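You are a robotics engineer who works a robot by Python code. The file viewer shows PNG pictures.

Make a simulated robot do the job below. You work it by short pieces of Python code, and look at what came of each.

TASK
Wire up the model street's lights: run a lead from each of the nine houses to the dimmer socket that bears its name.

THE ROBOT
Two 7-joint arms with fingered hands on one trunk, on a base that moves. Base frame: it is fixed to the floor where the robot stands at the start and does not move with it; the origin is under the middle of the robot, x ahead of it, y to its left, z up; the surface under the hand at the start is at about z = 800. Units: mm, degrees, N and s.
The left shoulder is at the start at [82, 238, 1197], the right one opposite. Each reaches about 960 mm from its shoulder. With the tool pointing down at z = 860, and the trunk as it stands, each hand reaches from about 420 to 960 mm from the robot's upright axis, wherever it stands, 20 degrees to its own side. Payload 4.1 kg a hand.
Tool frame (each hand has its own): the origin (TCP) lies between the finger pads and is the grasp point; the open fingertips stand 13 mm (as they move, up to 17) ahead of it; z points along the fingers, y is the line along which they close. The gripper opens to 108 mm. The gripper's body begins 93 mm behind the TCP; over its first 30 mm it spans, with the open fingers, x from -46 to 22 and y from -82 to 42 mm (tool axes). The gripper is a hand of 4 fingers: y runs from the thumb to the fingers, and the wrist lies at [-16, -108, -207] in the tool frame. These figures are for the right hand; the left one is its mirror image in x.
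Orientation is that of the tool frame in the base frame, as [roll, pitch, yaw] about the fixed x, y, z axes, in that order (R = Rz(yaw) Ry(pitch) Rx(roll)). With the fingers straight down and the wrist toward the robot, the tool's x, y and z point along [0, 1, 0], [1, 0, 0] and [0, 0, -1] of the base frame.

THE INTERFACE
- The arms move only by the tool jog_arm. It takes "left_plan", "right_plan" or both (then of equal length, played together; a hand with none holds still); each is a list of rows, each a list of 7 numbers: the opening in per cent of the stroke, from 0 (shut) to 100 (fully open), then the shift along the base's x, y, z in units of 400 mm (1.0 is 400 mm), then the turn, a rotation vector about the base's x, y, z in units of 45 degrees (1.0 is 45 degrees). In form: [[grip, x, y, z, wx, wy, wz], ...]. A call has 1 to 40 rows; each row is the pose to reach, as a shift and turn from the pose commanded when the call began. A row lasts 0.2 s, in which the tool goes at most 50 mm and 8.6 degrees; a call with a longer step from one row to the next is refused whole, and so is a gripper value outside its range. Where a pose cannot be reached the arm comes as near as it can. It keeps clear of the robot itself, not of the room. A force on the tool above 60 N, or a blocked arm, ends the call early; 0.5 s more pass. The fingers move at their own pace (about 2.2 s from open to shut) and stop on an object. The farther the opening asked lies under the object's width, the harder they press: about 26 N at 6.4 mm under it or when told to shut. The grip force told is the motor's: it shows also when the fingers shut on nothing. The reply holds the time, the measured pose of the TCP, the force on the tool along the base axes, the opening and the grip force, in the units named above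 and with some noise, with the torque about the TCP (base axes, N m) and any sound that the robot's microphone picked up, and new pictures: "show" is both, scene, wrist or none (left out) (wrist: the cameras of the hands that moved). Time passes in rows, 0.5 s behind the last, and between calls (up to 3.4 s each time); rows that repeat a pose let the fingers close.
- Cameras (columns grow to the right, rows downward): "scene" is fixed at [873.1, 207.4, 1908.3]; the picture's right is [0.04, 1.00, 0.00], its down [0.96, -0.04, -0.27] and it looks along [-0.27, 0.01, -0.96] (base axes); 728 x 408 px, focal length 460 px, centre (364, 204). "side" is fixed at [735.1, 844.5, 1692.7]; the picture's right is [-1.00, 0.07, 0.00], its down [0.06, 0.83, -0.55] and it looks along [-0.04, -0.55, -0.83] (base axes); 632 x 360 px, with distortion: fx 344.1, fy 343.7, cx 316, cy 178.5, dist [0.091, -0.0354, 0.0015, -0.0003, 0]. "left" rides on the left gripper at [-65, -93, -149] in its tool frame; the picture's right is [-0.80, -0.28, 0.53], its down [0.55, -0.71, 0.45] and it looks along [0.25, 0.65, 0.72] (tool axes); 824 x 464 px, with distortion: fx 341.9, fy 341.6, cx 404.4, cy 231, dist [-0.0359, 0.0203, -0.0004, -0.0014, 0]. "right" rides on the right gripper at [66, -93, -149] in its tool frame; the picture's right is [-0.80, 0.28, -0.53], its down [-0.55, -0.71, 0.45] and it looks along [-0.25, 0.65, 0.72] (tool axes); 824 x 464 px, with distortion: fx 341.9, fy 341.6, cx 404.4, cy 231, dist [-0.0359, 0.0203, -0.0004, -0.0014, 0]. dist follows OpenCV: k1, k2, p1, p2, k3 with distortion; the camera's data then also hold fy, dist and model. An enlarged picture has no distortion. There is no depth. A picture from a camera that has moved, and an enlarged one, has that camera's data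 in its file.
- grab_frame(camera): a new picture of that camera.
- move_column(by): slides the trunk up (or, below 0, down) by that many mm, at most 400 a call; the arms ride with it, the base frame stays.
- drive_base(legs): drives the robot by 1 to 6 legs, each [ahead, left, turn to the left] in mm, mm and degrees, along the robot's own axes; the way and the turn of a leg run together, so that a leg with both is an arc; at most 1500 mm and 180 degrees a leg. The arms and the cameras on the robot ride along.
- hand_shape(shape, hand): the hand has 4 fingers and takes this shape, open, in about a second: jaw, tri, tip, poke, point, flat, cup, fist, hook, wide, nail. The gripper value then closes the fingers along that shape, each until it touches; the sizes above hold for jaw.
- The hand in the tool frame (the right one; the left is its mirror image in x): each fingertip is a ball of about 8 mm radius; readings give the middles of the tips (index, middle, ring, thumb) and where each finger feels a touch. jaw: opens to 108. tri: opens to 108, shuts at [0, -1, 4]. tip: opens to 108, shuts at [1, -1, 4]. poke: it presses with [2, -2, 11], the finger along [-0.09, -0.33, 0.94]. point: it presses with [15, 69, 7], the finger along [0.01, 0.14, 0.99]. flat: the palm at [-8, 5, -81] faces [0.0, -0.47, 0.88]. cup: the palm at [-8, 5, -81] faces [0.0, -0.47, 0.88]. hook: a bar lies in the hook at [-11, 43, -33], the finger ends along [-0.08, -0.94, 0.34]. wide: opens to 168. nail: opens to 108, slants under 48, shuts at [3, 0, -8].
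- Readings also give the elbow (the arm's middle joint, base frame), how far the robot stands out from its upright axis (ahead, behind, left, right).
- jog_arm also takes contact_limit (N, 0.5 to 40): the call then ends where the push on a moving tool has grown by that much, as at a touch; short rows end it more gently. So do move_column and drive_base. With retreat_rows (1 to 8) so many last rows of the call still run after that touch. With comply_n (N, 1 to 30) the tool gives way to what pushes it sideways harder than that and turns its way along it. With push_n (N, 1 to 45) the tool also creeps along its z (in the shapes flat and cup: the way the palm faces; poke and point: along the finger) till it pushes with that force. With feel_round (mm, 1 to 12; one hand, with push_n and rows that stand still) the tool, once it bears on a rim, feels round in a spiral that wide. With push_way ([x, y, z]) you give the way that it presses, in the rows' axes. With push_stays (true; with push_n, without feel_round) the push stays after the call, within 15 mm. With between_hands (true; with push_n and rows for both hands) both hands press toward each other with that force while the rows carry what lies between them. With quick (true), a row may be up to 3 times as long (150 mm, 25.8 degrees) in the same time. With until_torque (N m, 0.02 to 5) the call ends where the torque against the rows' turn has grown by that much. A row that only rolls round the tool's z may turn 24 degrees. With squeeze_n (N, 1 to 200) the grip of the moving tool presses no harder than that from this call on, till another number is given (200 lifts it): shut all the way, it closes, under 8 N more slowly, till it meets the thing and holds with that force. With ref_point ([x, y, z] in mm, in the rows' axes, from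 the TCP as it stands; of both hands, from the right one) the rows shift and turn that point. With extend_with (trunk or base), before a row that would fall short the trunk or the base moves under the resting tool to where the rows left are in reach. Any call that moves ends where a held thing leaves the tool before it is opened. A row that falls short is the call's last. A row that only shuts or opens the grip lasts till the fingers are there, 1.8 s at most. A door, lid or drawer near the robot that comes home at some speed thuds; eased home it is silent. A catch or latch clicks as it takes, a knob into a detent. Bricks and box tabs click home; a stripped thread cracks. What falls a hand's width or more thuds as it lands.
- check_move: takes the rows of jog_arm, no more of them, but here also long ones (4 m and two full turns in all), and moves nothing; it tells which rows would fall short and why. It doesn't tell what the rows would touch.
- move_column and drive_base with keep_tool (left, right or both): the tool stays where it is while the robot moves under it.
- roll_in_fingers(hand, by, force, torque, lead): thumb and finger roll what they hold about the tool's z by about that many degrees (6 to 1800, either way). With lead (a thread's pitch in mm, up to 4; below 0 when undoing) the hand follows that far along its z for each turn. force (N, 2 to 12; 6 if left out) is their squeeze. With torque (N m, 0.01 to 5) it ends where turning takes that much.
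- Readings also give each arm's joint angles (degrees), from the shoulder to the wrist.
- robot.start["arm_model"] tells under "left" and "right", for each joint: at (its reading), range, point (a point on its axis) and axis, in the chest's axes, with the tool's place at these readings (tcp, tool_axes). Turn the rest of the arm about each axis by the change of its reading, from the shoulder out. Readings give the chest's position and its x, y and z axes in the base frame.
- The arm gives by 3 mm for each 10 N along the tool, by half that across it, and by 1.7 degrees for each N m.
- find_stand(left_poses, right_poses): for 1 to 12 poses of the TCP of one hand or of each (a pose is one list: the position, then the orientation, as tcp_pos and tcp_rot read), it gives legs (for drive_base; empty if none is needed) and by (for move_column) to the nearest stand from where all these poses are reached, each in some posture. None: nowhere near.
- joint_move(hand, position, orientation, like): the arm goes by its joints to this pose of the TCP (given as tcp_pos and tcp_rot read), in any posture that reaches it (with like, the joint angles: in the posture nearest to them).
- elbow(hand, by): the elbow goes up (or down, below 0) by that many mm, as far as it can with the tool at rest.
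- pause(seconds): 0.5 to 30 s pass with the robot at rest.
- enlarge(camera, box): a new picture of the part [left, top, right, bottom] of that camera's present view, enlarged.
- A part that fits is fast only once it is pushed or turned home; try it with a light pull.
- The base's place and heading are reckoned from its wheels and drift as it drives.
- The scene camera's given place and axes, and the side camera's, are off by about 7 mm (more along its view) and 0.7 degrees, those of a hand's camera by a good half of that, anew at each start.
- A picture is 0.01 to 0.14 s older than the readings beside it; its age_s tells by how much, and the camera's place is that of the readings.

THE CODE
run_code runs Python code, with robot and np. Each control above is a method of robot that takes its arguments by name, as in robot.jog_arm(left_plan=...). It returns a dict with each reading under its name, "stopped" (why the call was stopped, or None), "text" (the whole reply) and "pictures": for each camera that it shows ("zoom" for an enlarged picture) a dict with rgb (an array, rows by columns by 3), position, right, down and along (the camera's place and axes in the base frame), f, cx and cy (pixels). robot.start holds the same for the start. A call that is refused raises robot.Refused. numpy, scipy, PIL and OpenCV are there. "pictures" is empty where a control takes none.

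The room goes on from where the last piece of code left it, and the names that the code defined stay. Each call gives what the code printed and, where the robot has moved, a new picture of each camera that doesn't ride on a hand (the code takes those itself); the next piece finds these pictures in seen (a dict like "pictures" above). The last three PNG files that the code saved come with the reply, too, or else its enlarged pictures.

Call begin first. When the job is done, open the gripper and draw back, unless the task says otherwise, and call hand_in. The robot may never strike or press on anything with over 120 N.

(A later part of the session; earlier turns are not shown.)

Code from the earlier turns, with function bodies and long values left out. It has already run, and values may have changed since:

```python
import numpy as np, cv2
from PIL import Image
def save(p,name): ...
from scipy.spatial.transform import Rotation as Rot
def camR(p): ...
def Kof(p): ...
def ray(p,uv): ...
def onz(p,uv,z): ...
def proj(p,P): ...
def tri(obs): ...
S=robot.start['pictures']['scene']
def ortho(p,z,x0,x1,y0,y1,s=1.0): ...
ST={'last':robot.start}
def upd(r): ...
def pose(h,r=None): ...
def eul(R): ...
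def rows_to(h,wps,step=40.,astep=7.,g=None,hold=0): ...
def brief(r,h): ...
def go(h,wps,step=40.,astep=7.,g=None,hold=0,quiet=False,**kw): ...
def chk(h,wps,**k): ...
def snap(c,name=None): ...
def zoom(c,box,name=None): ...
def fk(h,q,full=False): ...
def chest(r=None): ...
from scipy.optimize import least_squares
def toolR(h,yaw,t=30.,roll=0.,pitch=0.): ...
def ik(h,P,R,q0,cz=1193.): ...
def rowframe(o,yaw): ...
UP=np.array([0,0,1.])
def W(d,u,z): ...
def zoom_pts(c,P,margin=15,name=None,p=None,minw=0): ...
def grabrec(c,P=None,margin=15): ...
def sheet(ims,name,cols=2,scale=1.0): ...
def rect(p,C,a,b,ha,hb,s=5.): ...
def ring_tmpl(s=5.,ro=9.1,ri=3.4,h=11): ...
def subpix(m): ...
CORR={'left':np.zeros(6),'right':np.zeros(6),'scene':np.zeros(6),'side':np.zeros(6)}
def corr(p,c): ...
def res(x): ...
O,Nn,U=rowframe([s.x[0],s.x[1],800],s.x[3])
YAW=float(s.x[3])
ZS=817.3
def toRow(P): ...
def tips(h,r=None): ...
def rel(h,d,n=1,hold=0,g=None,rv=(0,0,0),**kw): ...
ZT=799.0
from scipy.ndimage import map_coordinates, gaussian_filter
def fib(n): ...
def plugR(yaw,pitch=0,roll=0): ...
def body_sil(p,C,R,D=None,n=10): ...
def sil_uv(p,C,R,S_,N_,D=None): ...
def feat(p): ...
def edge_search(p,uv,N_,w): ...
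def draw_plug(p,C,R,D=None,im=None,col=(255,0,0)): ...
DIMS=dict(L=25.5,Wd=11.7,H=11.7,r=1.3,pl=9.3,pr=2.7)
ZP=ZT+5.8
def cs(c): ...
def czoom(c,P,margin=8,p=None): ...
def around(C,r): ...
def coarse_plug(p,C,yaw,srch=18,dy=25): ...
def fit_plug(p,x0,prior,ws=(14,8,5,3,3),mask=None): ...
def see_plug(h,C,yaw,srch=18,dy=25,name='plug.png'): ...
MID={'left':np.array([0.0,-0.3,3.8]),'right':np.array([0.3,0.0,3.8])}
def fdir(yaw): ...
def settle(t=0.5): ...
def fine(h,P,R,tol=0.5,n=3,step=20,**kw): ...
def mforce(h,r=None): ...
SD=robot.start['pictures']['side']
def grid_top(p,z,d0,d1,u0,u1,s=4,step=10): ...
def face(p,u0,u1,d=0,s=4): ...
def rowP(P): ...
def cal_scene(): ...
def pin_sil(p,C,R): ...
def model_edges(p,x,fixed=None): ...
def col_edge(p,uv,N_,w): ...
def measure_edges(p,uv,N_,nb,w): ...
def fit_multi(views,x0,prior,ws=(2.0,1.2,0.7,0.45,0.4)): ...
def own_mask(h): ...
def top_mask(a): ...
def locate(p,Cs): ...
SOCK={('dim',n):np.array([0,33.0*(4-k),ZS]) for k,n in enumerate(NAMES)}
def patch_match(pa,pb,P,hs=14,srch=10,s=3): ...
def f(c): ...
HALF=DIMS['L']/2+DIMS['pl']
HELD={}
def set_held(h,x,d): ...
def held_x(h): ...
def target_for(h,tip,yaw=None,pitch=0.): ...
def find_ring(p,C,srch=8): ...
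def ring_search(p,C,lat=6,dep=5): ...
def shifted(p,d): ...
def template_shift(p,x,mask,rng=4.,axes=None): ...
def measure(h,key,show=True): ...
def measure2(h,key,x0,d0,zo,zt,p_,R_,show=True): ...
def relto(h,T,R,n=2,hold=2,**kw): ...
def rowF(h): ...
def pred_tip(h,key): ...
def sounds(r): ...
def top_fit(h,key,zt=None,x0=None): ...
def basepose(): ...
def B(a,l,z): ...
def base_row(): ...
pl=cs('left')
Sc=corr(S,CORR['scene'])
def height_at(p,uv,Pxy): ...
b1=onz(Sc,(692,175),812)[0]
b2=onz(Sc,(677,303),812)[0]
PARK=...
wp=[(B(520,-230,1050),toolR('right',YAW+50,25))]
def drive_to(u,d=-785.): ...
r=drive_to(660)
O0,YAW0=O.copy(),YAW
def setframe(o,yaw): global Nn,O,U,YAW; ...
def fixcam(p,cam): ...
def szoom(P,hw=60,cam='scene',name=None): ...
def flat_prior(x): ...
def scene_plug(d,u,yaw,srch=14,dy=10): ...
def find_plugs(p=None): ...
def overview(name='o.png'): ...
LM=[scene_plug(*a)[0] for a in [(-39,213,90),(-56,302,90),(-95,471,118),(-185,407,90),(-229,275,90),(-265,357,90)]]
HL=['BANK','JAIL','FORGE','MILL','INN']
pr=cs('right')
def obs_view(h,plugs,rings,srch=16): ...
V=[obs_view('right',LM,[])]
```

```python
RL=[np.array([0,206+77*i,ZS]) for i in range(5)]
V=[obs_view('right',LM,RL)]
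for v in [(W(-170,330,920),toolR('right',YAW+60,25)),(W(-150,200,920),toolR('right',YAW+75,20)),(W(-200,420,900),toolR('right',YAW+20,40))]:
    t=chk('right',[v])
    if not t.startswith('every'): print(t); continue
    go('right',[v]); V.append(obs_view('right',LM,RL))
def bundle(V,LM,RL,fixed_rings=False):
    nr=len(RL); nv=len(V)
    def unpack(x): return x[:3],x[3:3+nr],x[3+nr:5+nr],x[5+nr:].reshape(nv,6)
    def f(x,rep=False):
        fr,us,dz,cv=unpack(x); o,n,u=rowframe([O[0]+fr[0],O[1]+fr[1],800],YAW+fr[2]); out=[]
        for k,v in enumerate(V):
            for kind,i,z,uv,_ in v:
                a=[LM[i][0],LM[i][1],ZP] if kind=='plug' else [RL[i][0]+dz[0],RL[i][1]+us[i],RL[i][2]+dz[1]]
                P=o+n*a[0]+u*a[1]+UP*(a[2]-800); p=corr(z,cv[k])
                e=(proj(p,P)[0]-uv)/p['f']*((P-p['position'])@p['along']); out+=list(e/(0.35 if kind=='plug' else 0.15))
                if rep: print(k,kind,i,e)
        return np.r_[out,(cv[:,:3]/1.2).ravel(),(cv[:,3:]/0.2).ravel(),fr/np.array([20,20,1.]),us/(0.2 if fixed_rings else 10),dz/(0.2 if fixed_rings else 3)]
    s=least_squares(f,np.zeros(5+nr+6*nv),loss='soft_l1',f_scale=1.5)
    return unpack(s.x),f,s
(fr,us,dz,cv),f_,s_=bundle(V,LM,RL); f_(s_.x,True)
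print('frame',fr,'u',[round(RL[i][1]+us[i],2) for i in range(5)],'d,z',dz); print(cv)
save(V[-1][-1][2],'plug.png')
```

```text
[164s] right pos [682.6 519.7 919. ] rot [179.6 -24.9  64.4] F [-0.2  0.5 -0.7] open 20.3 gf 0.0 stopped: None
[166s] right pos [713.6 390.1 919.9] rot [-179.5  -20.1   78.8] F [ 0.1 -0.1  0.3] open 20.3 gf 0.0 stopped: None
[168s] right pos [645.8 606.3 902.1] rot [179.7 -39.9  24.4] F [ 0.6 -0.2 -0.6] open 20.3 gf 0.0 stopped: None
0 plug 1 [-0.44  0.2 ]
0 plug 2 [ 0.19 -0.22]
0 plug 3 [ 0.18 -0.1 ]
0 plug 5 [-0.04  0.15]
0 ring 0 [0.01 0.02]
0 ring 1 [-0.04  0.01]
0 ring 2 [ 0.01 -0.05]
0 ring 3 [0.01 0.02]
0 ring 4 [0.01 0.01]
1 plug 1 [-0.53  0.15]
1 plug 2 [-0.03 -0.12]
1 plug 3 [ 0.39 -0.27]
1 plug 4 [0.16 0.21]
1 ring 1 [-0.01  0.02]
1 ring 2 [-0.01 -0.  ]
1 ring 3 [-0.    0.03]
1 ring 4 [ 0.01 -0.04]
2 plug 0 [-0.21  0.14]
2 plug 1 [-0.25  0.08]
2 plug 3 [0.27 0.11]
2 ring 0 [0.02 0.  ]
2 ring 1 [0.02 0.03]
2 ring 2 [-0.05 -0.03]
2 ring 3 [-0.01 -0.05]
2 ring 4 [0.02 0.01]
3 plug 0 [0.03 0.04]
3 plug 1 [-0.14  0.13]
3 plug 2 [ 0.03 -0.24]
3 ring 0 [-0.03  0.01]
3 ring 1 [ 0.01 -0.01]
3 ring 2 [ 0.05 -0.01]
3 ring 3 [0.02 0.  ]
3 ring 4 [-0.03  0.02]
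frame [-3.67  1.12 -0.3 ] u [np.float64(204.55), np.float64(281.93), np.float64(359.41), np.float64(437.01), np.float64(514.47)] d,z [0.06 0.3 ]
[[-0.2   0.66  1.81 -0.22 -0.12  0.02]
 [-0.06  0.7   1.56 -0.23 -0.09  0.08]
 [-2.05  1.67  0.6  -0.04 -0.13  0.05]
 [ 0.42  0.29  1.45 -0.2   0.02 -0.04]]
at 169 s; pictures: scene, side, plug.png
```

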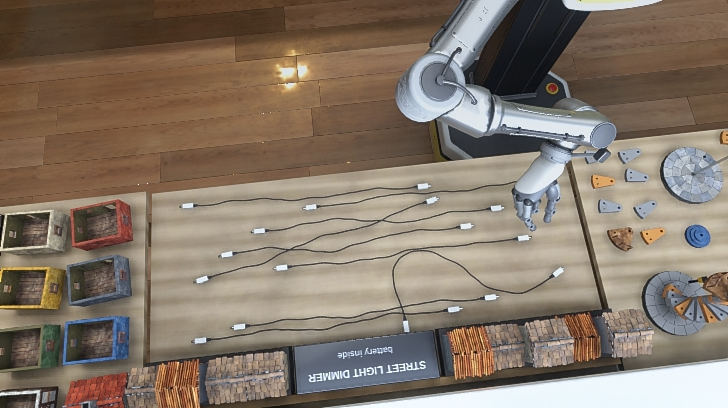

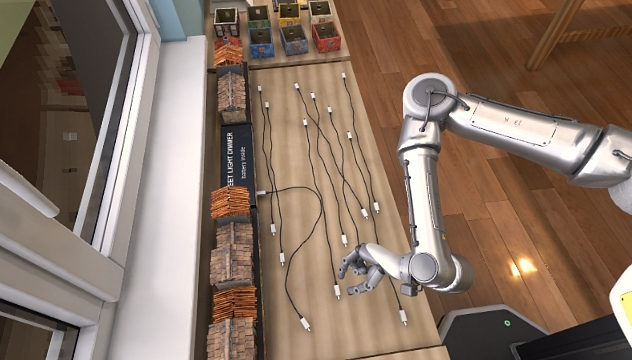

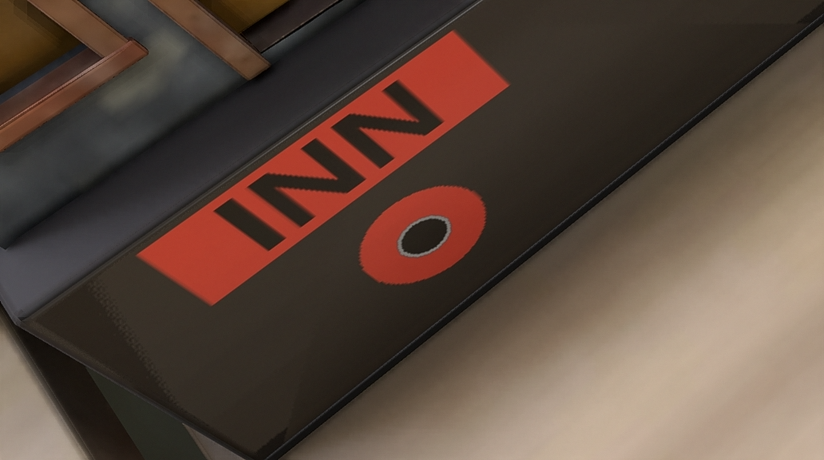

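```python
setframe(O+np.r_[fr[:2],0],YAW+fr[2])
for i,n in enumerate(HL): SOCK['house',n]=np.array([0,RL[i][1]+us[i],ZS+0.2])
CORR['right']=CORR['right']+np.array([0,0.6,1.3,-0.18,-0.08,0])
class Fail(Exception): pass
def safe_go(h,wps,**k):
    kk={a:k[a] for a in('step','astep') if a in k}
    t=chk(h,wps,**kk)
    if not t.startswith('every'): raise Fail(t)
    r=go(h,wps,**k)
    if r['stopped']: raise Fail(r['stopped'])
    return r
def pick_look(h,d,u,yaw,t=38.,via=None):
    C=W(d,u,ZP); f=fdir(YAW+yaw); R=toolR(h,YAW+yaw,t); Hh=C-f*38+UP*32
    p,_=pose(h); wps=list(via or [])
    wps+=[(np.r_[Hh[:2],max(Hh[2]+35,min(p[2],900))],R),(Hh,R)]
    safe_go(h,wps,g=21,quiet=True,hold=1); settle()
    x,z=see_plug(h,C,YAW+yaw,10,15); return x
def pick_down(h,x,t=38.,back=0.,g=19):
    f=fdir(x[3]); R=toolR(h,x[3],t); T=x[:3]-R.apply(MID[h])-f*back
    T[2]=ZT+30; safe_go(h,[(T,R)],g=g,step=15,quiet=True,hold=1); fine(h,T,R,0.8,2)
    T[2]=ZT+16.0; r=go(h,[(T,R)],step=4,contact_limit=4,quiet=True,hold=2)
    for i in range(10):
        if mforce(h)[2]>0.7 and i>0: break
        e=T-pose(h)[0]; r=rel(h,[np.clip(e[0],-1,1)*.7,np.clip(e[1],-1,1)*.7,-0.9 if mforce(h)[2]<0.7 or i>0 else 0],hold=3)
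    p,R=pose(h); print('down: tcp z %.1f'%p[2],'F',rowF(h),'err',(T-p)[:2],'touch',ST['last'].get(h+'_touch'))
    return p[2]
def pick_close(h,x,sq=25,lift=22):
    p0,R0=pose(h)
    r=rel(h,[0,0,0],g=0,hold=4,squeeze_n=14); r=rel(h,[0,0,0],g=0,hold=3,squeeze_n=sq)
    p0,R0=pose(h); print('closed',r[h+'_opening'],r[h+'_finger_force'],r.get(h+'_touch'))
    xg=x.copy(); HELD[h]=(R0.inv().apply(xg[:3]-p0),R0.inv()*Rot.from_matrix(plugR(*xg[3:6])),np.zeros(3))
    zo=czoom(h,around(xg[:3],26),4); dv,s1=template_shift(zo,xg,own_mask(h),4.); Xs=onz(zo,proj(zo,xg[:3]+dv)[0],ZP)[0]; xg[:3]=Xs
    xg,im0=fit_multi([(zo,own_mask(h),1)],xg,lambda y:np.r_[(y[2]-ZP)/.2,y[4]/.5,y[5]/2],ws=(1.5,1.,.6,.4)); set_held(h,xg,np.zeros(3))
    r=rel(h,[0,0,lift],n=4,hold=2); settle()
    xh,im1=own_fit(h); print('lifted',r[h+'_opening'],r[h+'_finger_force'],'in tool',HELD[h][0],'pitch %.1f'%xh[4],'F',rowF(h))
    sheet([im0[0],im1],'m.png')
def own_fit(h):
    x=held_x(h); d0=HELD[h][2]; z1=shifted(czoom(h,around(x[:3]-d0,26),4),d0); om=own_mask(h)
    dv,s1=template_shift(z1,x,om,3.5); x[:3]+=dv; vd=x[:3]-z1['position']; vd/=np.linalg.norm(vd); xa=x.copy()
    x,ims=fit_multi([(z1,om,1)],x,lambda y:np.r_[(y[:3]-xa[:3])@vd/.3,(y[3]-xa[3])/1.5,(y[4]-xa[4])/6,(y[5]-xa[5])/2],ws=(1.5,1.0,.6,.4))
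    set_held(h,x,d0); ST['own']=s1; return x,ims[0]
h='right'
x=pick_look(h,-94,471,117); print(ST['last']['right_joint angles'])
pick_down(h,x)
z=czoom(h,around(x[:3],28),4); Image.fromarray(draw_plug(z,x[:3],plugR(*x[3:6]))).save('plug2.png')
```

```text
plug row [-93.32 469.25 804.8 ] yaw-row 117.4 score 0.91 inl 0.76
[89.2, 46.5, -129.6, 61.1, -154.3, -40.8, -57.2]
down: tcp z 815.1 F [-0.17 -0.14  1.32] err [-1.63  1.94] touch [None, None, None, [-6.3, -20.7, 12.4]]
at 179 s; pictures: scene, side, plug.png, plug2.png
```

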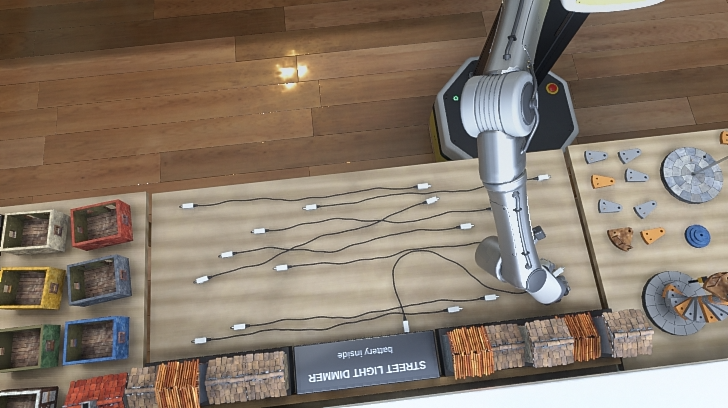

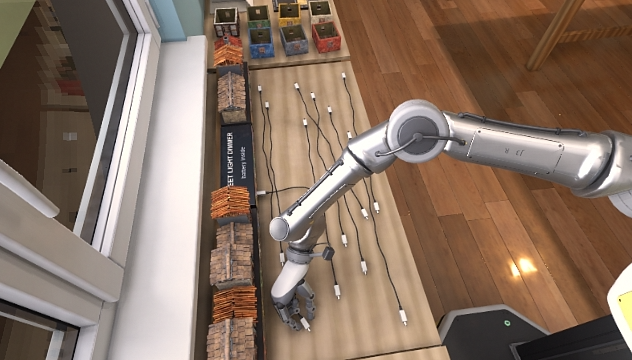

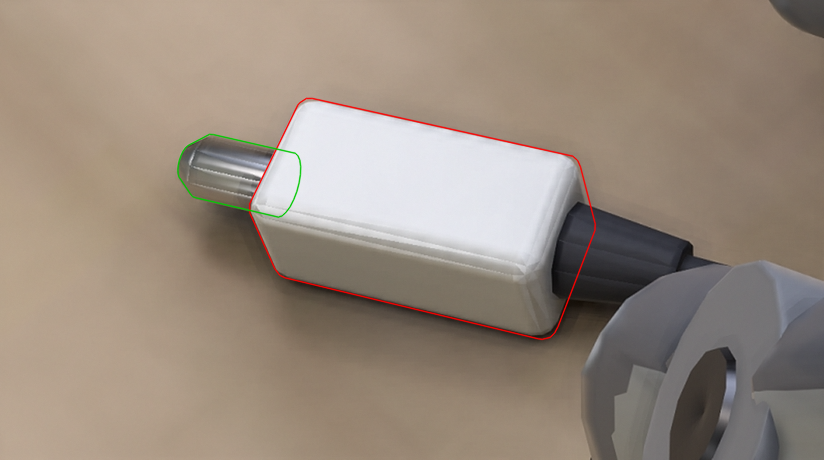

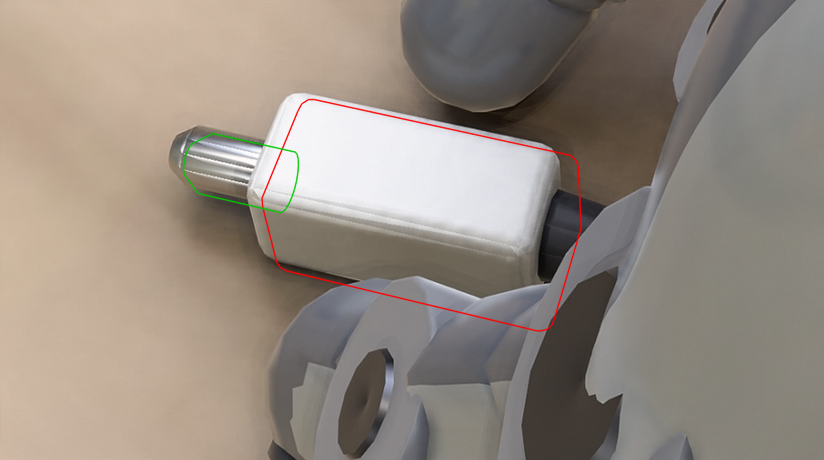

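```python
def refit_open(h,x):
    zo=czoom(h,around(x[:3],28),4); sg=1 if h=='left' else -1
    m=lambda a:(a[1]*sg>0.9 and a[2]>0.9) or a[0]>0.8
    dv,s1=template_shift(zo,x,m,5.); x=x.copy(); x[:3]=onz(zo,proj(zo,x[:3]+dv)[0],ZP)[0]
    x,im=fit_multi([(zo,m,1)],x,lambda y:np.r_[(y[2]-ZP)/.2,y[4]/.5,y[5]/.5],ws=(1.5,1.,.6,.4))
    p,R=pose(h); e=x[:3]-(p+R.apply(MID[h])); f=fdir(x[3]); l=fdir(x[3]+90)
    return x,e@f,e@l,im[0]
def pick_centre(h,x,tol=(1.6,1.6)):
    for k in range(3):
        x,ef,el,im=refit_open(h,x); print('plug ahead %.1f left %.1f'%(ef,el))
        if abs(ef)<tol[0] and abs(el)<tol[1]: break
        rel(h,[0,0,2.5],hold=0); rel(h,fdir(x[3])*ef+fdir(x[3]+90)*el,n=2,hold=2)
        for i in range(8):
            r=rel(h,[0,0,-0.9],hold=3)
            if mforce(h)[2]>0.7: break
        print('tcp z',pose(h)[0][2],rowF(h),r.get(h+'_touch'))
    Image.fromarray(im).save('plug2.png'); return x
x=pick_centre(h,x)
pick_close(h,x)
```

```text
plug ahead 4.0 left -0.2
tcp z 814.2 [ 0.13 -0.65  2.32] [None, None, None, [-7.1, -20.7, 11.9]]
plug ahead -1.8 left 1.4
tcp z 814.4 [ 0.14 -0.55  2.26] [None, None, None, [-7.4, -20.8, 12.1]]
plug ahead -0.3 left -2.3
tcp z 814.7 [0.04 0.4  1.59] [None, None, None, [-6.2, -19.6, 12.4]]
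closed 8.5 11.0 [[2.1, 4.2, 4.2], None, None, [1.0, -6.9, 2.8]]
lifted 8.5 11.0 in tool [-3.17 -0.99  8.56] pitch 2.7 F [ 0.17 -0.1  -0.4 ]
at 197 s; pictures: scene, side, plug2.png, m.png
```

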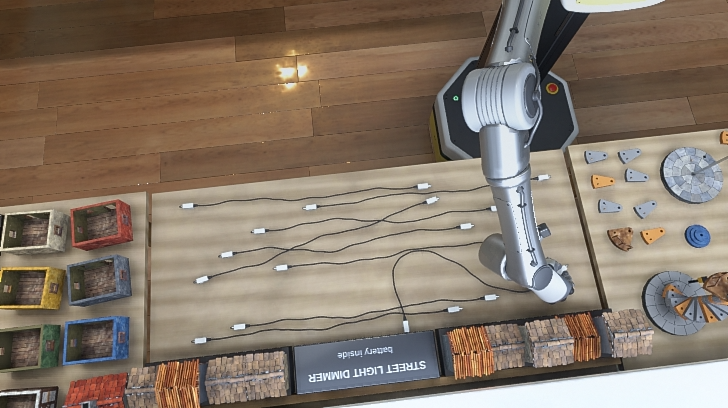

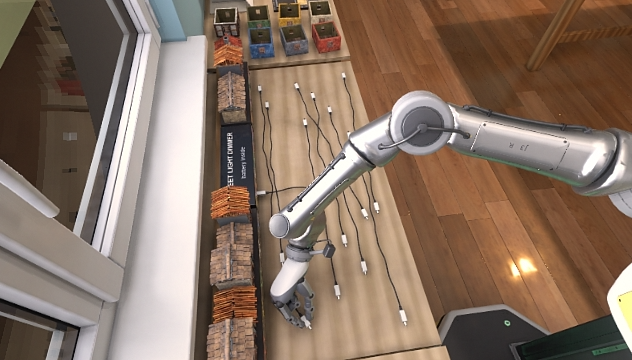

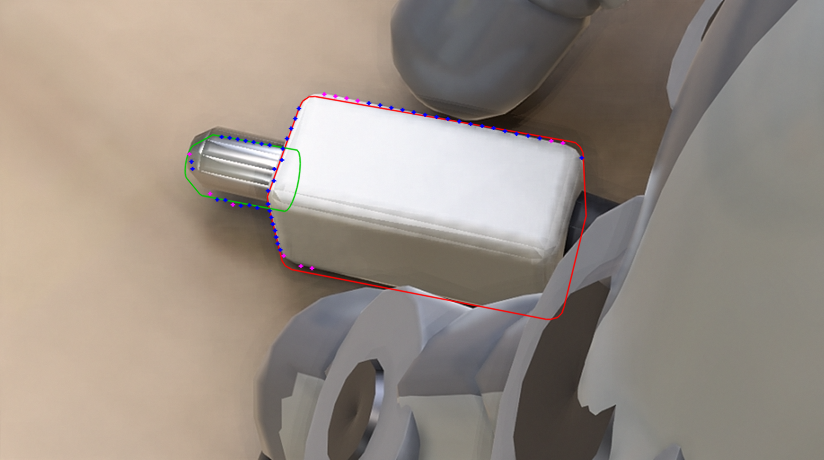

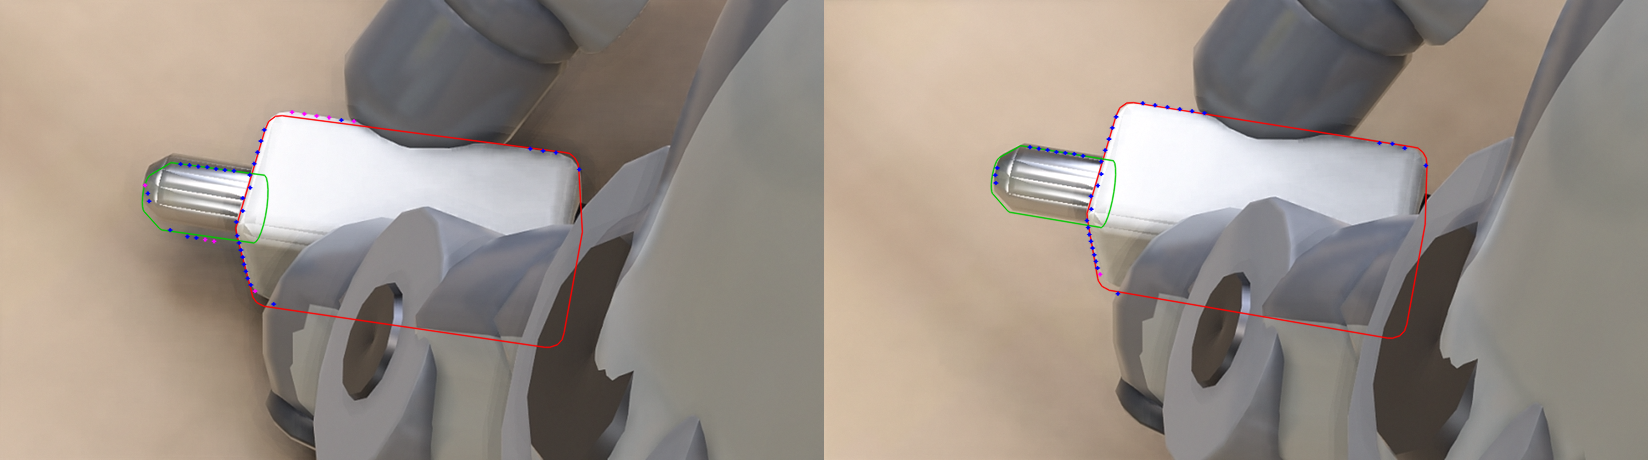

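```python
_me=measure_edges
def measure_edges(p,uv,N_,nb,w):
    t,g=_me(p,uv,N_,nb,w); g[nb:]=0; return t,g
key=('house','INN'); C=rowP(SOCK[key])
T,R=target_for(h,C-Nn*25+UP*3,pitch=2)
wp=[(W(-110,475,860),None),(W(-160,480,865),toolR(h,YAW+75,38)),(W(-165,505,860),toolR(h,YAW+25,38)),(T-Nn*50+UP*20,R)]
print(chk(h,wp+[(T,R)],step=25,astep=6))
safe_go(h,wp,step=25,astep=6,hold=1); print(ST['last']['right_joint angles'],ST['last'][h+'_opening'])
xh,im=own_fit(h); print(HELD[h][0],xh[3]-YAW,xh[4:],ST['own']); Image.fromarray(im).save('m.png')
```

```text
every row is in reach
right fingertips at the last pose, as now bent (base frame): [[794.0, 703.0, 824.0], [745.0, 708.0, 873.0], [726.0, 712.0, 869.0], [792.0, 725.0, 827.0]]
[202s] right pos [738.9 707.1 848.1] rot [-170.   -36.2   -6.9] F [ 0.7  0.4 -0.7] open 7.1 gf 11.1 stopped: None
[74.5, 34.4, -82.3, 87.9, -136.5, 99.6, -0.2] 7.1
[ 1.82 -0.38 10.33] 0.1236505670599839 [5.07 8.11] 0.28243942309026054
at 202 s; pictures: scene, side, m.png
```

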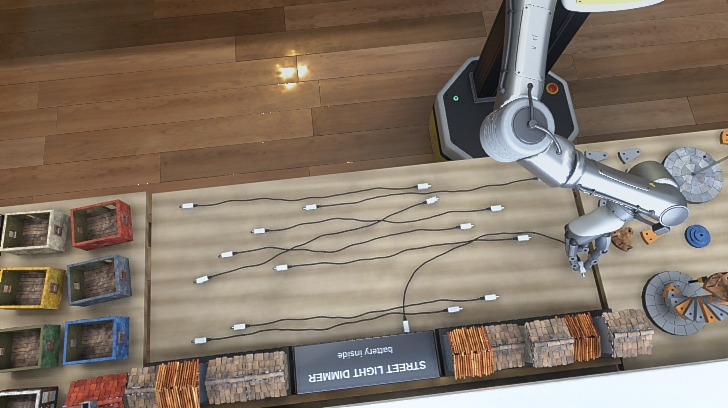

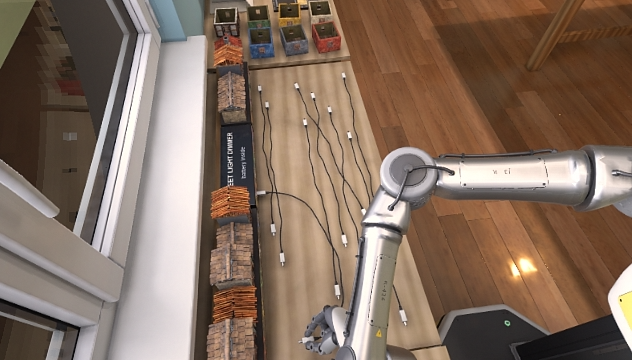

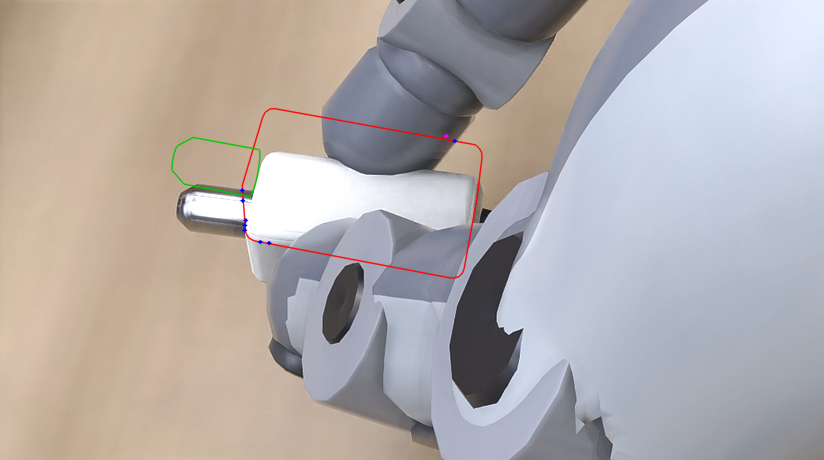

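```python
def target_for(h,tip,yaw=None,pitch=0.,roll=0.):
    x=held_x(h); p,R=pose(h); c,Rp,d=HELD[h]; yaw=YAW if yaw is None else yaw
    R1=Rot.from_matrix(plugR(yaw,pitch,0)@plugR(x[3],x[4],0).T)*R
    f1=plugR(yaw,pitch)[:,0]; ty=R1.apply([0,1,0]); l=fdir(yaw+90); up=np.cross(f1,l)
    sg=1 if h=='left' else -1
    cur=np.degrees(np.arctan2((ty*sg)@up,(ty*sg)@l))      # roll of the pinch line about the plug's axis
    want=-sg*roll
    R1=Rot.from_rotvec(f1*np.radians(want-cur))*R1
    return np.array(tip)-f1*HALF-d-R1.apply(c),R1
def reset_held(h,c,t=38.,pitch=3.):
    R=toolR(h,0,t); HELD[h]=(np.array(c,float),R.inv()*Rot.from_matrix(plugR(0,pitch,0)),np.zeros(3))
p_,R_=pose(h); settle(); print(p_,pose(h)[0])
reset_held(h,[-3.17,-0.99,8.56])
xh,im=own_fit(h); print(HELD[h][0],xh[3]-YAW,xh[4:],ST['own']); Image.fromarray(im).save('m.png')
T,R=target_for(h,C-Nn*25+UP*3,pitch=2); print(toRow(T),eul(R))
zoom('scene',[560,180,728,340],'zs.png')
```

```text
[738.9 707.1 848.1] [739.  707.5 847.9]
[ 0.24 -1.98 10.66] -7.04004408949179 [13.99  7.51] 0.2655142090508336
[-51.66 512.47 829.34] [179.99322729283625, -24.455820634572163, 4.059343737218988]
at 203 s; pictures: scene, side, m.png, zs.png
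```

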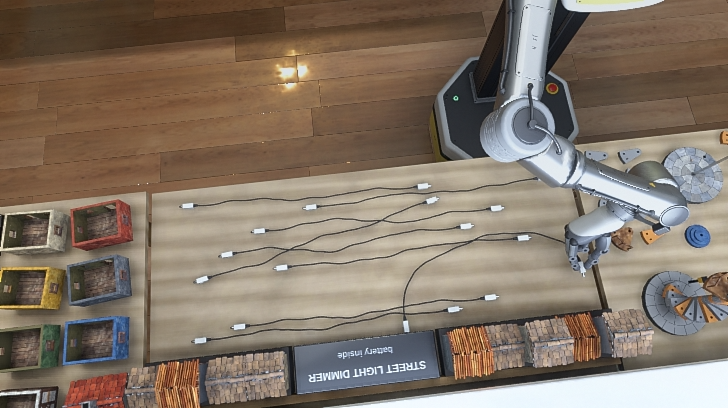

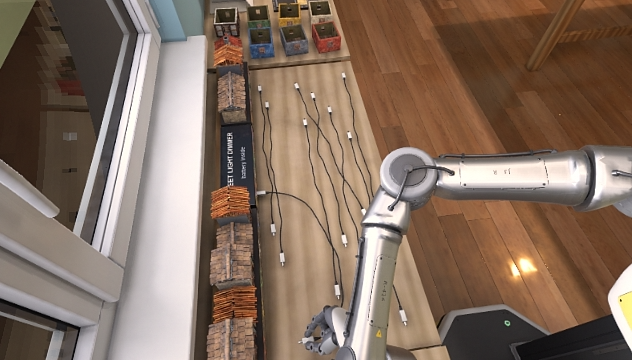

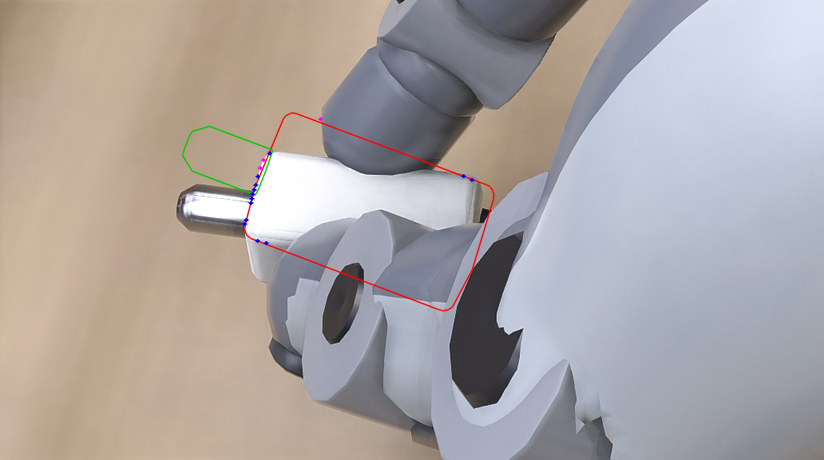

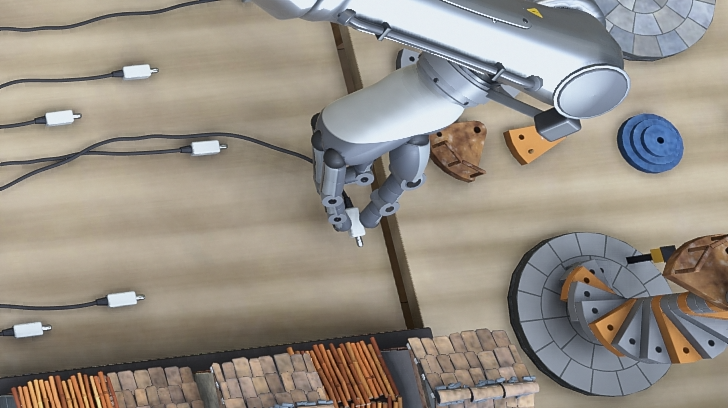

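```python
def template_pose(p,x,mask,rng=5.,arng=16,axis='mix',h='left'):
    """search shift and turn of the outline; returns a new pose"""
    k=p['f']/((x[:3]-p['position'])@p['along']); best=None
    im=np.asarray(p['rgb']).astype(float); wh=gaussian_filter(im[...,2]-0.6*np.abs(im[...,0]-im[...,2]),max(1.,0.15*k))
    c=proj(p,x[:3]+UP*5)[0]; r_=int(7*k); pat=wh[max(0,int(c[1])-r_):int(c[1])+r_,max(0,int(c[0])-r_):int(c[0])+r_]
    wh=wh/np.percentile(pat,90)
    ss=np.arange(-rng,rng+.01,.25)*k; A,B_=np.meshgrid(ss,ss)
    for a in np.arange(-arng,arng+.1,2.):
        y=x.copy()
        if axis=='yaw': y[3]+=a
        else: y[3]+=a*0.6*(1 if h=='left' else -1); y[4]+=a*0.8
        uv,N_,fx=model_edges(p,y); nb=len(fx[0]); keep=np.array([mask(a_) for a_ in fx[0]]); uv=uv[:nb][keep]; N_=N_[:nb][keep]
        def samp(o): return map_coordinates(wh,[uv[:,1,None,None]+N_[:,1,None,None]*o*k+B_,uv[:,0,None,None]+N_[:,0,None,None]*o*k+A],order=1,mode='nearest')
        sc=(np.tanh((samp(-0.5)-samp(0.5))*5)).mean(0)
        # the top face must be white
        R=plugR(*y[3:6]); Q=proj(p,y[:3]+np.array([[a_,b_,5.85] for a_ in(-9,-5,0,5,8,10.5) for b_ in((0,2.) if h=='left' else (0,-2.))])@R.T)
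        sc=sc+0.7*np.clip(map_coordinates(wh,[Q[:,1,None,None]+B_,Q[:,0,None,None]+A],order=1,mode='nearest'),0,0.9).mean(0)-0.63
        j,i=np.unravel_index(sc.argmax(),sc.shape)
        if best is None or sc.max()>best[0]: best=(sc.max(),y,np.array([A[j,i],B_[j,i]]))
    s1,y,sh=best; m=proj(p,y[:3])[0]+sh; v=ray(p,m)[0]; w=y[:3]-p['position']; y[:3]=p['position']+v*(w@v)
    return y,s1
def own_refine(z1,x,h):
    om=own_mask(h); x,s1=template_pose(z1,x,om,5.,14,'mix',h); vd=x[:3]-z1['position']; vd/=np.linalg.norm(vd); xa=x.copy()
    x,ims=fit_multi([(z1,om,1)],x,lambda y:np.r_[(y[:3]-xa[:3])@vd/.3,(y[3]-xa[3])/2,(y[4]-xa[4])/4,(y[5]-xa[5])/2],ws=(1.0,.6,.4))
    return x,s1,vd,ims[0]
def own_fit(h):
    settle(); x=held_x(h); d0=HELD[h][2]; z1=shifted(czoom(h,around(x[:3]-d0,28),4),d0)
    x,s1,vd,im=own_refine(z1,x,h); set_held(h,x,d0); ST['own']=s1; return x,im
def measure2(h,key,x0,d0,zo,zt,p_,R_,show=True):
    C=rowP(SOCK[key]); om=own_mask(h); ST['raw']=(h,key,x0.copy(),d0.copy(),zo,zt,p_,R_)
    z1=shifted(zo,d0); x,s1,vd,_=own_refine(z1,x0.copy(),h)
    uv,X,sr,dd=ring_search(z1,C)
    d=np.zeros(3)
    if sr>0.6:
        v=ray(z1,uv)[0]; w=C-z1['position']; d=w-v*(w@v)
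    x[:3]+=d
    xt,s2=template_pose(zt,x,top_mask,6.,10,'yaw',h); dv2=xt[:3]-x[:3]
    vt=x[:3]-zt['position']; vt/=np.linalg.norm(vt); e=vd-vt*(vd@vt); lam=(dv2@e)/(e@e)
    d=d+vd*lam; x[:3]+=vd*lam; resid=dv2-e*lam
    # keep the axis in the plane seen by the wrist camera while taking the overhead camera's heading
    n1=np.cross(vd,plugR(*x[3:6])[:,0]); n2=np.cross(vt,plugR(*xt[3:6])[:,0]); f=np.cross(n1,n2); f/=np.linalg.norm(f); f*=np.sign(f@Nn)
    x[3]=np.degrees(np.arctan2(f[1],f[0])); x[4]=np.degrees(np.arcsin(f[2]))
    z2=shifted(z1,d)
    if sr>0.6:
        v=ray(z2,uv)[0]; w=C-z2['position']; d2=w-v*(w@v); d=d+d2; x[:3]+=d2; z2=shifted(z1,d)
    xa=x.copy()
    x,ims=fit_multi([(z2,om,1),(zt,top_mask,0.7)],x,lambda y:np.r_[(y[5]-xa[5])/2,(y[4]-xa[4])/8],ws=(1.0,.6,.4))
    d=d+d0
    tip=toRow(x[:3]+plugR(*x[3:])[:,0]*HALF)-SOCK[key]
    print('tip-socket (d,u,z)',tip,'yaw %.1f pitch %.1f roll %.1f'%(x[3]-YAW,x[4],x[5]),'| ring %.2f own %.2f top %.2f res %.1f'%(sr,s1,s2,np.linalg.norm(resid)),'shift',d,'in tool',R_.inv().apply(x[:3]-d-p_))
    HELD[h]=(R_.inv().apply(x[:3]-d-p_),R_.inv()*Rot.from_matrix(plugR(*x[3:6])),np.array(d))
    a=np.linspace(0,2*np.pi,40)
    for rr in (9.1,3.4):
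        cv2.polylines(ims[0],[np.round(proj(z2,C+np.outer(np.cos(a),U)*rr+np.outer(np.sin(a),UP)*rr)*16).astype(np.int32)],True,(255,255,0),1,cv2.LINE_AA,4)
    if show:
        c=proj(zt,x[:3]+Nn*6)[0]; crop=cv2.getRectSubPix(ims[1],(270,230),(float(c[0]),float(c[1])))
        sheet([ims[0],cv2.resize(crop,None,fx=2,fy=2,interpolation=cv2.INTER_CUBIC)],'m.png',cols=2)
    ST['m']=(x,z2,zt,sr,s1,s2,np.linalg.norm(resid)); return tip,x
reset_held(h,[-3.17,-0.99,8.56])
xh,im=own_fit(h); print(HELD[h][0],xh[3]-YAW,xh[4:],ST['own']); Image.fromarray(im).save('plug.png')
T,R=target_for(h,C-Nn*25+UP*3,pitch=2); print(toRow(T),eul(R))
```

```text
[-1.3  -2.28 10.15] 0.17695300694165406 [0.07 7.95] 0.8009381335262992
[-52.64 512.68 828.41] [-179.75530377647203, -39.199034464234224, -1.7130856322836914]
at 203 s; pictures: scene, side, plug.png
```

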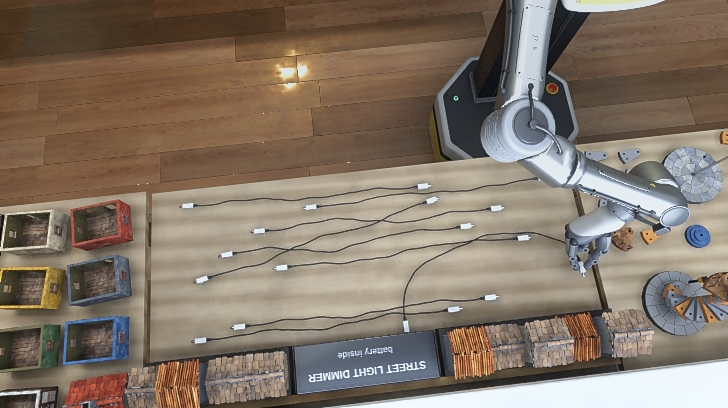

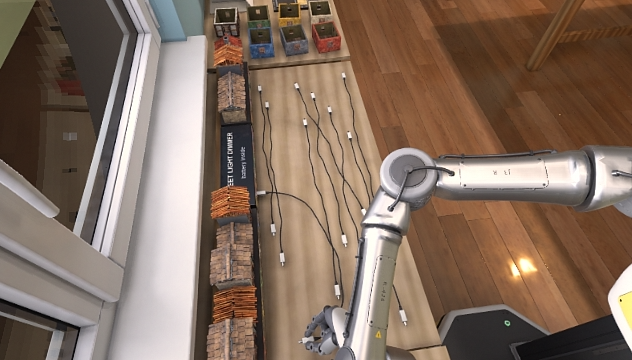

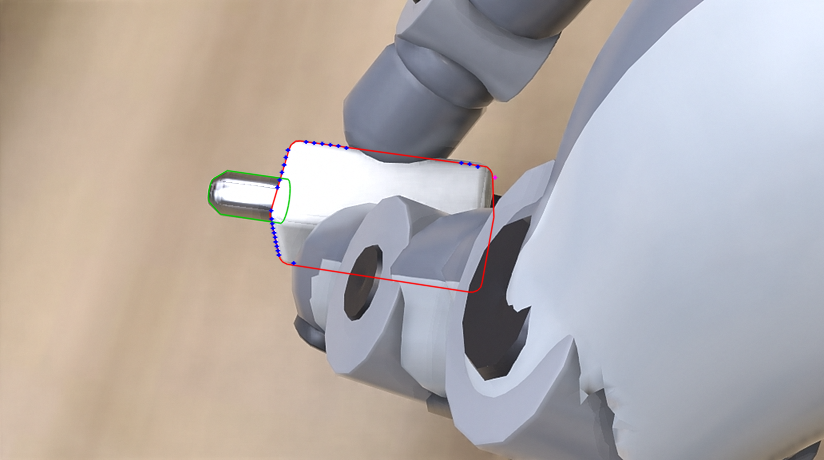

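```python
T,R=target_for(h,C-Nn*25+UP*2,pitch=2,roll=10); print(toRow(T),eul(R))
r=go(h,[(T,R)],step=8,astep=3,hold=2,contact_limit=4); settle()
tip,x=measure(h,key)
zoom('scene',[560,180,728,340],'zs.png')
save(snap('right'),'right.png')
```

```text
[-52.62 511.16 826.97] [-167.16529939385404, -37.56979083017631, -9.200928484402274]
[206s] right pos [787.8 710.7 827.1] rot [-167.   -37.5   -9.3] F [-0.9 -0.2 -0.8] open 7.6 gf 11.3 stopped: None
tip-socket (d,u,z) [-26.73   0.03   1.19] yaw 1.8 pitch 2.8 roll 9.6 | ring 0.96 own 0.78 top 0.58 res 0.0 shift [-3.24 -2.42 -0.88] in tool [-1.45 -2.81 10.79]
at 207 s; pictures: scene, side, m.png, zs.png, right.png
```

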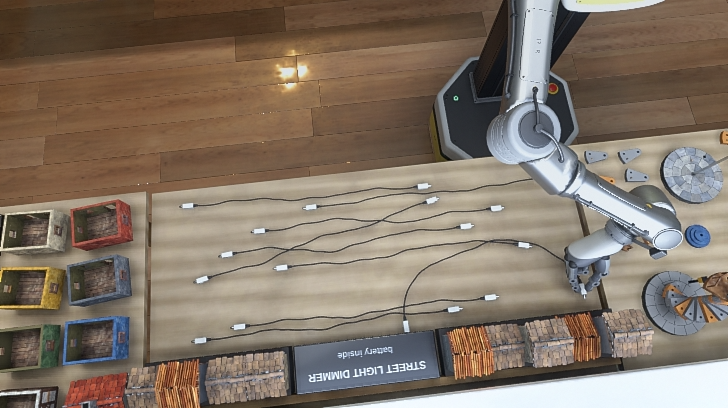

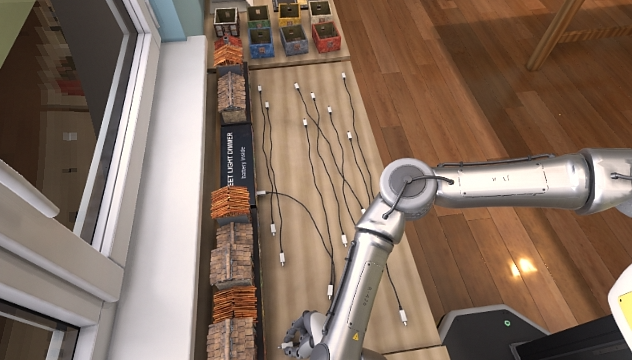

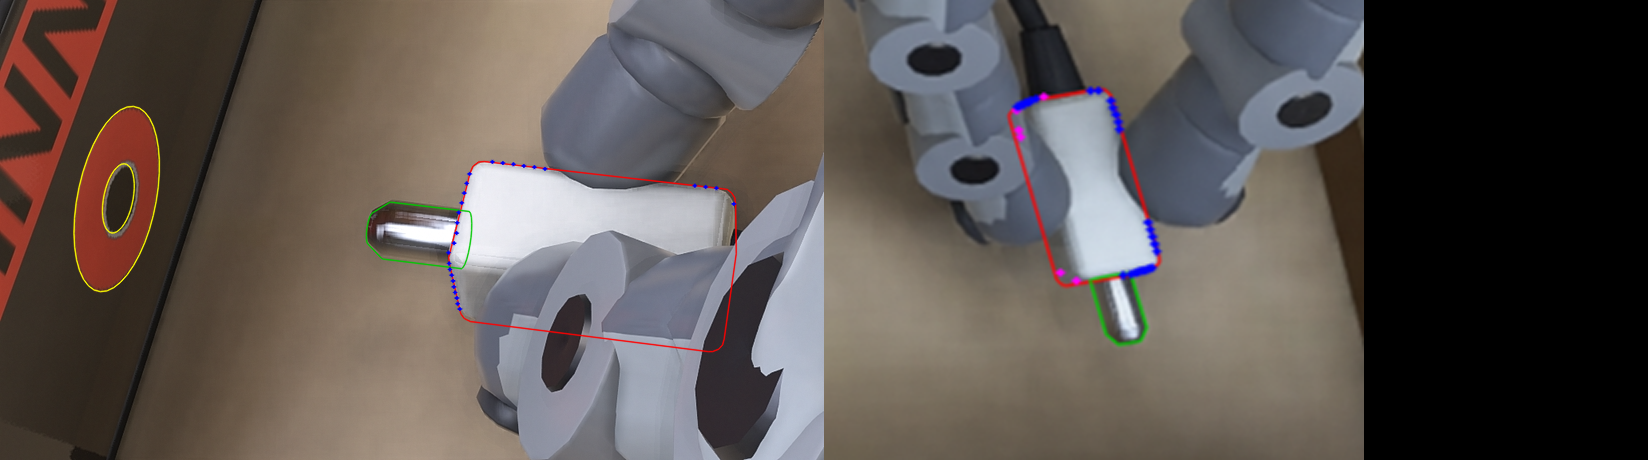

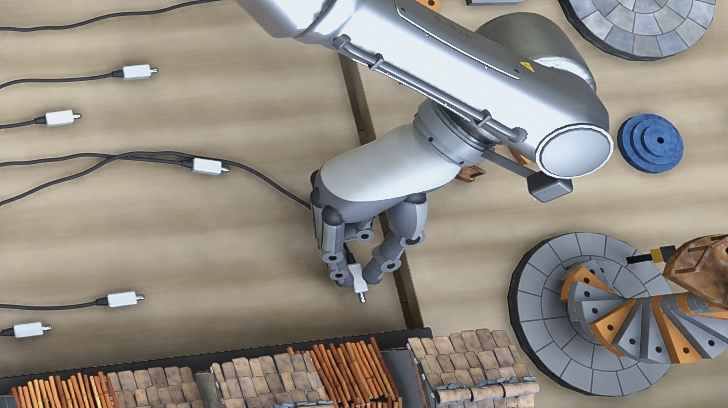

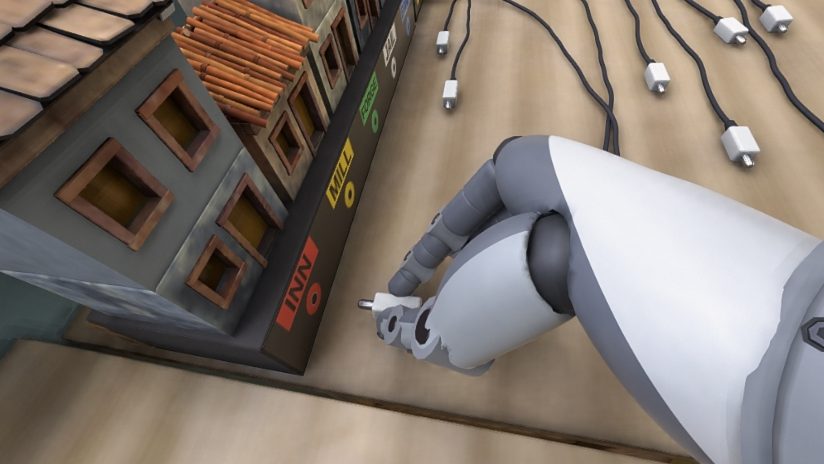

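```python
def top_fit(h,key,zt=None,x0=None,rng=6.):
    x0=held_x(h) if x0 is None else x0.copy(); zt=zt or szoom(x0[:3]+Nn*8,45)
    x0[2]=SOCK[key][2]; x0[4]=0
    x0,s2=template_pose(zt,x0,top_mask,rng,8,'yaw',h); r0=x0[5]
    xt,ims=fit_multi([(zt,top_mask,1)],x0,lambda y:np.r_[(y[2]-SOCK[key][2])/.1,y[4]/.5,(y[5]-r0)/2],ws=(1.,.6,.4))
    return toRow(xt[:3]+plugR(*xt[3:])[:,0]*HALF)-SOCK[key],xt[3]-YAW,ims[0],s2
def good_m(): 
    x,z2,zt,sr,s1,s2,rs=ST['m']; return sr>0.75 and s1>0.5 and s2>0.35 and rs<1.5
def align(h,key,dist,roll=0.,pitch=2.,tol=0.8,n=4):
    C=rowP(SOCK[key])
    for i in range(n):
        x=held_x(h); p,Rc=pose(h)
        if abs(x[3]-YAW)>2 or abs(x[4]-pitch)>2.5: T,R=target_for(h,C-Nn*dist,pitch=pitch,roll=roll)
        else: R=Rc; T=p+(C-Nn*dist-(x[:3]+plugR(*x[3:])[:,0]*HALF))
        m=max(2,int(np.linalg.norm(T-p)/5)+1,int(np.degrees((R*Rc.inv()).magnitude())/3)+1)
        r=relto(h,T,R,n=m,hold=2,contact_limit=4)
        if r['stopped']: raise Fail(r['stopped'])
        settle(); tip,x=measure(h,key)
        if not good_m(): raise Fail('doubtful measurement')
        if np.hypot(tip[1],tip[2])<tol and abs(x[3]-YAW)<3 and abs(x[4]-pitch)<3.5: return True
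    return np.hypot(tip[1],tip[2])<1.3
def push_home(h,key,fmax=14.):
    snapd=False; F=np.zeros(3); depth=None; touched=False; stall=0
    for i in range(30):
        pt=pred_tip(h,key)
        if not touched and pt[0]<2.5:
            step=Nn*min(4.,max(1.5,-pt[0]-1))-U*np.clip(pt[1]*.6,-1,1)-UP*np.clip(pt[2]*.6,-1,1)
        else:
            fwd=1.6 if -F[0]<fmax-4 else (0.7 if -F[0]<fmax else 0)
            dz=np.clip(-(0.3*(-F[0]+1.5)-F[2])*0.5,-1.0,0.6); du=np.clip(F[1]*0.35,-.7,.7)
            step=Nn*fwd+UP*dz+U*du
        r=rel(h,step,n=1,hold=3); F=rowF(h); snd=sounds(r); snapd|=any('snap' in s_ or 'click' in s_ for s_ in snd)
        if -F[0]>1.0: touched=True
        depth=None
        if -F[0]>3.5: tf=top_fit(h,key); depth=tf[0][0]
        print(i,pred_tip(h,key),'F',F,'' if depth is None else 'depth %.1f u %.1f yaw %.1f'%(depth,tf[0][1],tf[1]),snd,r['stopped'] or '')
        if depth is not None and depth<2.2 and -F[0]>6.5:
            rel(h,-Nn*14,n=4,hold=2); print('missed the hole'); return False
        if snapd and -F[0]>9: return True
        if -F[0]>fmax-1:
            stall+=1
            if stall>5: return None
        if pred_tip(h,key)[0]>17: return None
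    return None
def let_go(h,key,g=17):
    for i in range(14):
        F=rowF(h)
        r=rel(h,-Nn*(np.clip(-F[0]*0.4,1.0,2.5))+UP*np.clip(F[2]*.2,-.6,.6)+U*np.clip(F[1]*.2,-.6,.6),n=1,hold=3); F=rowF(h)
        if F[0]>1.2: break
    tf=top_fit(h,key); print('pull',F,'depth %.1f'%tf[0][0],sounds(r))
    rel(h,Nn*0.8,n=1,hold=1); x_in=held_x(h)
    r=rel(h,[0,0,0],g=g,hold=3); print('open',r[h+'_opening'],rowF(h),r.get(h+'_touch'))
    r=rel(h,UP*30-Nn*12,n=6,hold=0,contact_limit=4)
    if r['stopped']: raise Fail(r['stopped'])
    r=rel(h,UP*20-Nn*40,n=3,hold=1); settle()
    x_in[:3]=rowP(SOCK[key])-Nn*DIMS['L']/2; x_in[3]=YAW
    t_,y_,im,s2=top_fit(h,key,x0=x_in); print('seated depth %.1f u %.1f yaw %.1f'%(t_[0],t_[1],y_))
    zo=czoom(h,around(x_in[:3],35),6); sheet([zo,im],'m.png')
ok=align(h,key,11,roll=10); print(ok)
if ok: res_=push_home(h,key); print(res_)
```

```text
tip-socket (d,u,z) [-11.5   -0.31  -0.12] yaw 1.9 pitch 4.1 roll 9.7 | ring 0.95 own 0.84 top 0.64 res 0.2 shift [-2.78 -2.86  0.1 ] in tool [-1.6  -2.48 10.83]
True
0 [-7.53 -0.88 -0.02] F [-0.21 -0.04 -0.27]  [] 
1 [-3.32  0.54  0.78] F [-0.1  -0.23  0.04]  [] 
2 [-1.22 -1.01  0.08] F [ 0.13  0.18 -0.2 ]  [] 
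3 [-0.15 -0.08  0.88] F [-0.73 -0.49 -0.25]  [] 
4 [ 2.25 -0.14 -0.02] F [-1.11 -0.13  0.19]  [] 
5 [ 4.23  1.03 -1.22] F [-2.37 -0.23  0.49]  [] 
6 [ 4.58  0.2  -0.92] F [-3.23  0.22  0.79]  [] 
7 [ 5.05  0.28 -1.24] F [-5.39  0.58  1.51] depth 4.1 u 0.4 yaw 5.0 [] 
8 [ 6.64  0.06 -0.87] F [-7.65  0.66  1.72] depth 4.7 u 0.4 yaw 5.1 [] 
9 [ 7.72  1.15 -1.18] F [-9.45 -0.34  1.86] depth 5.3 u 0.4 yaw 3.9 [] 
10 [ 8.81  0.7  -0.39] F [-11.32   0.46   3.75] depth 6.8 u 0.2 yaw 3.7 [] 
11 [ 9.22  0.91 -1.45] F [-10.55  -0.24   3.67] depth 7.4 u 0.0 yaw 2.6 [] 
12 [ 8.54  1.01 -2.75] F [-10.15  -0.09   4.26] depth 8.6 u 0.2 yaw 3.6 ['heard: snap'] 
True
at 225 s; pictures: scene, side, m.png
```

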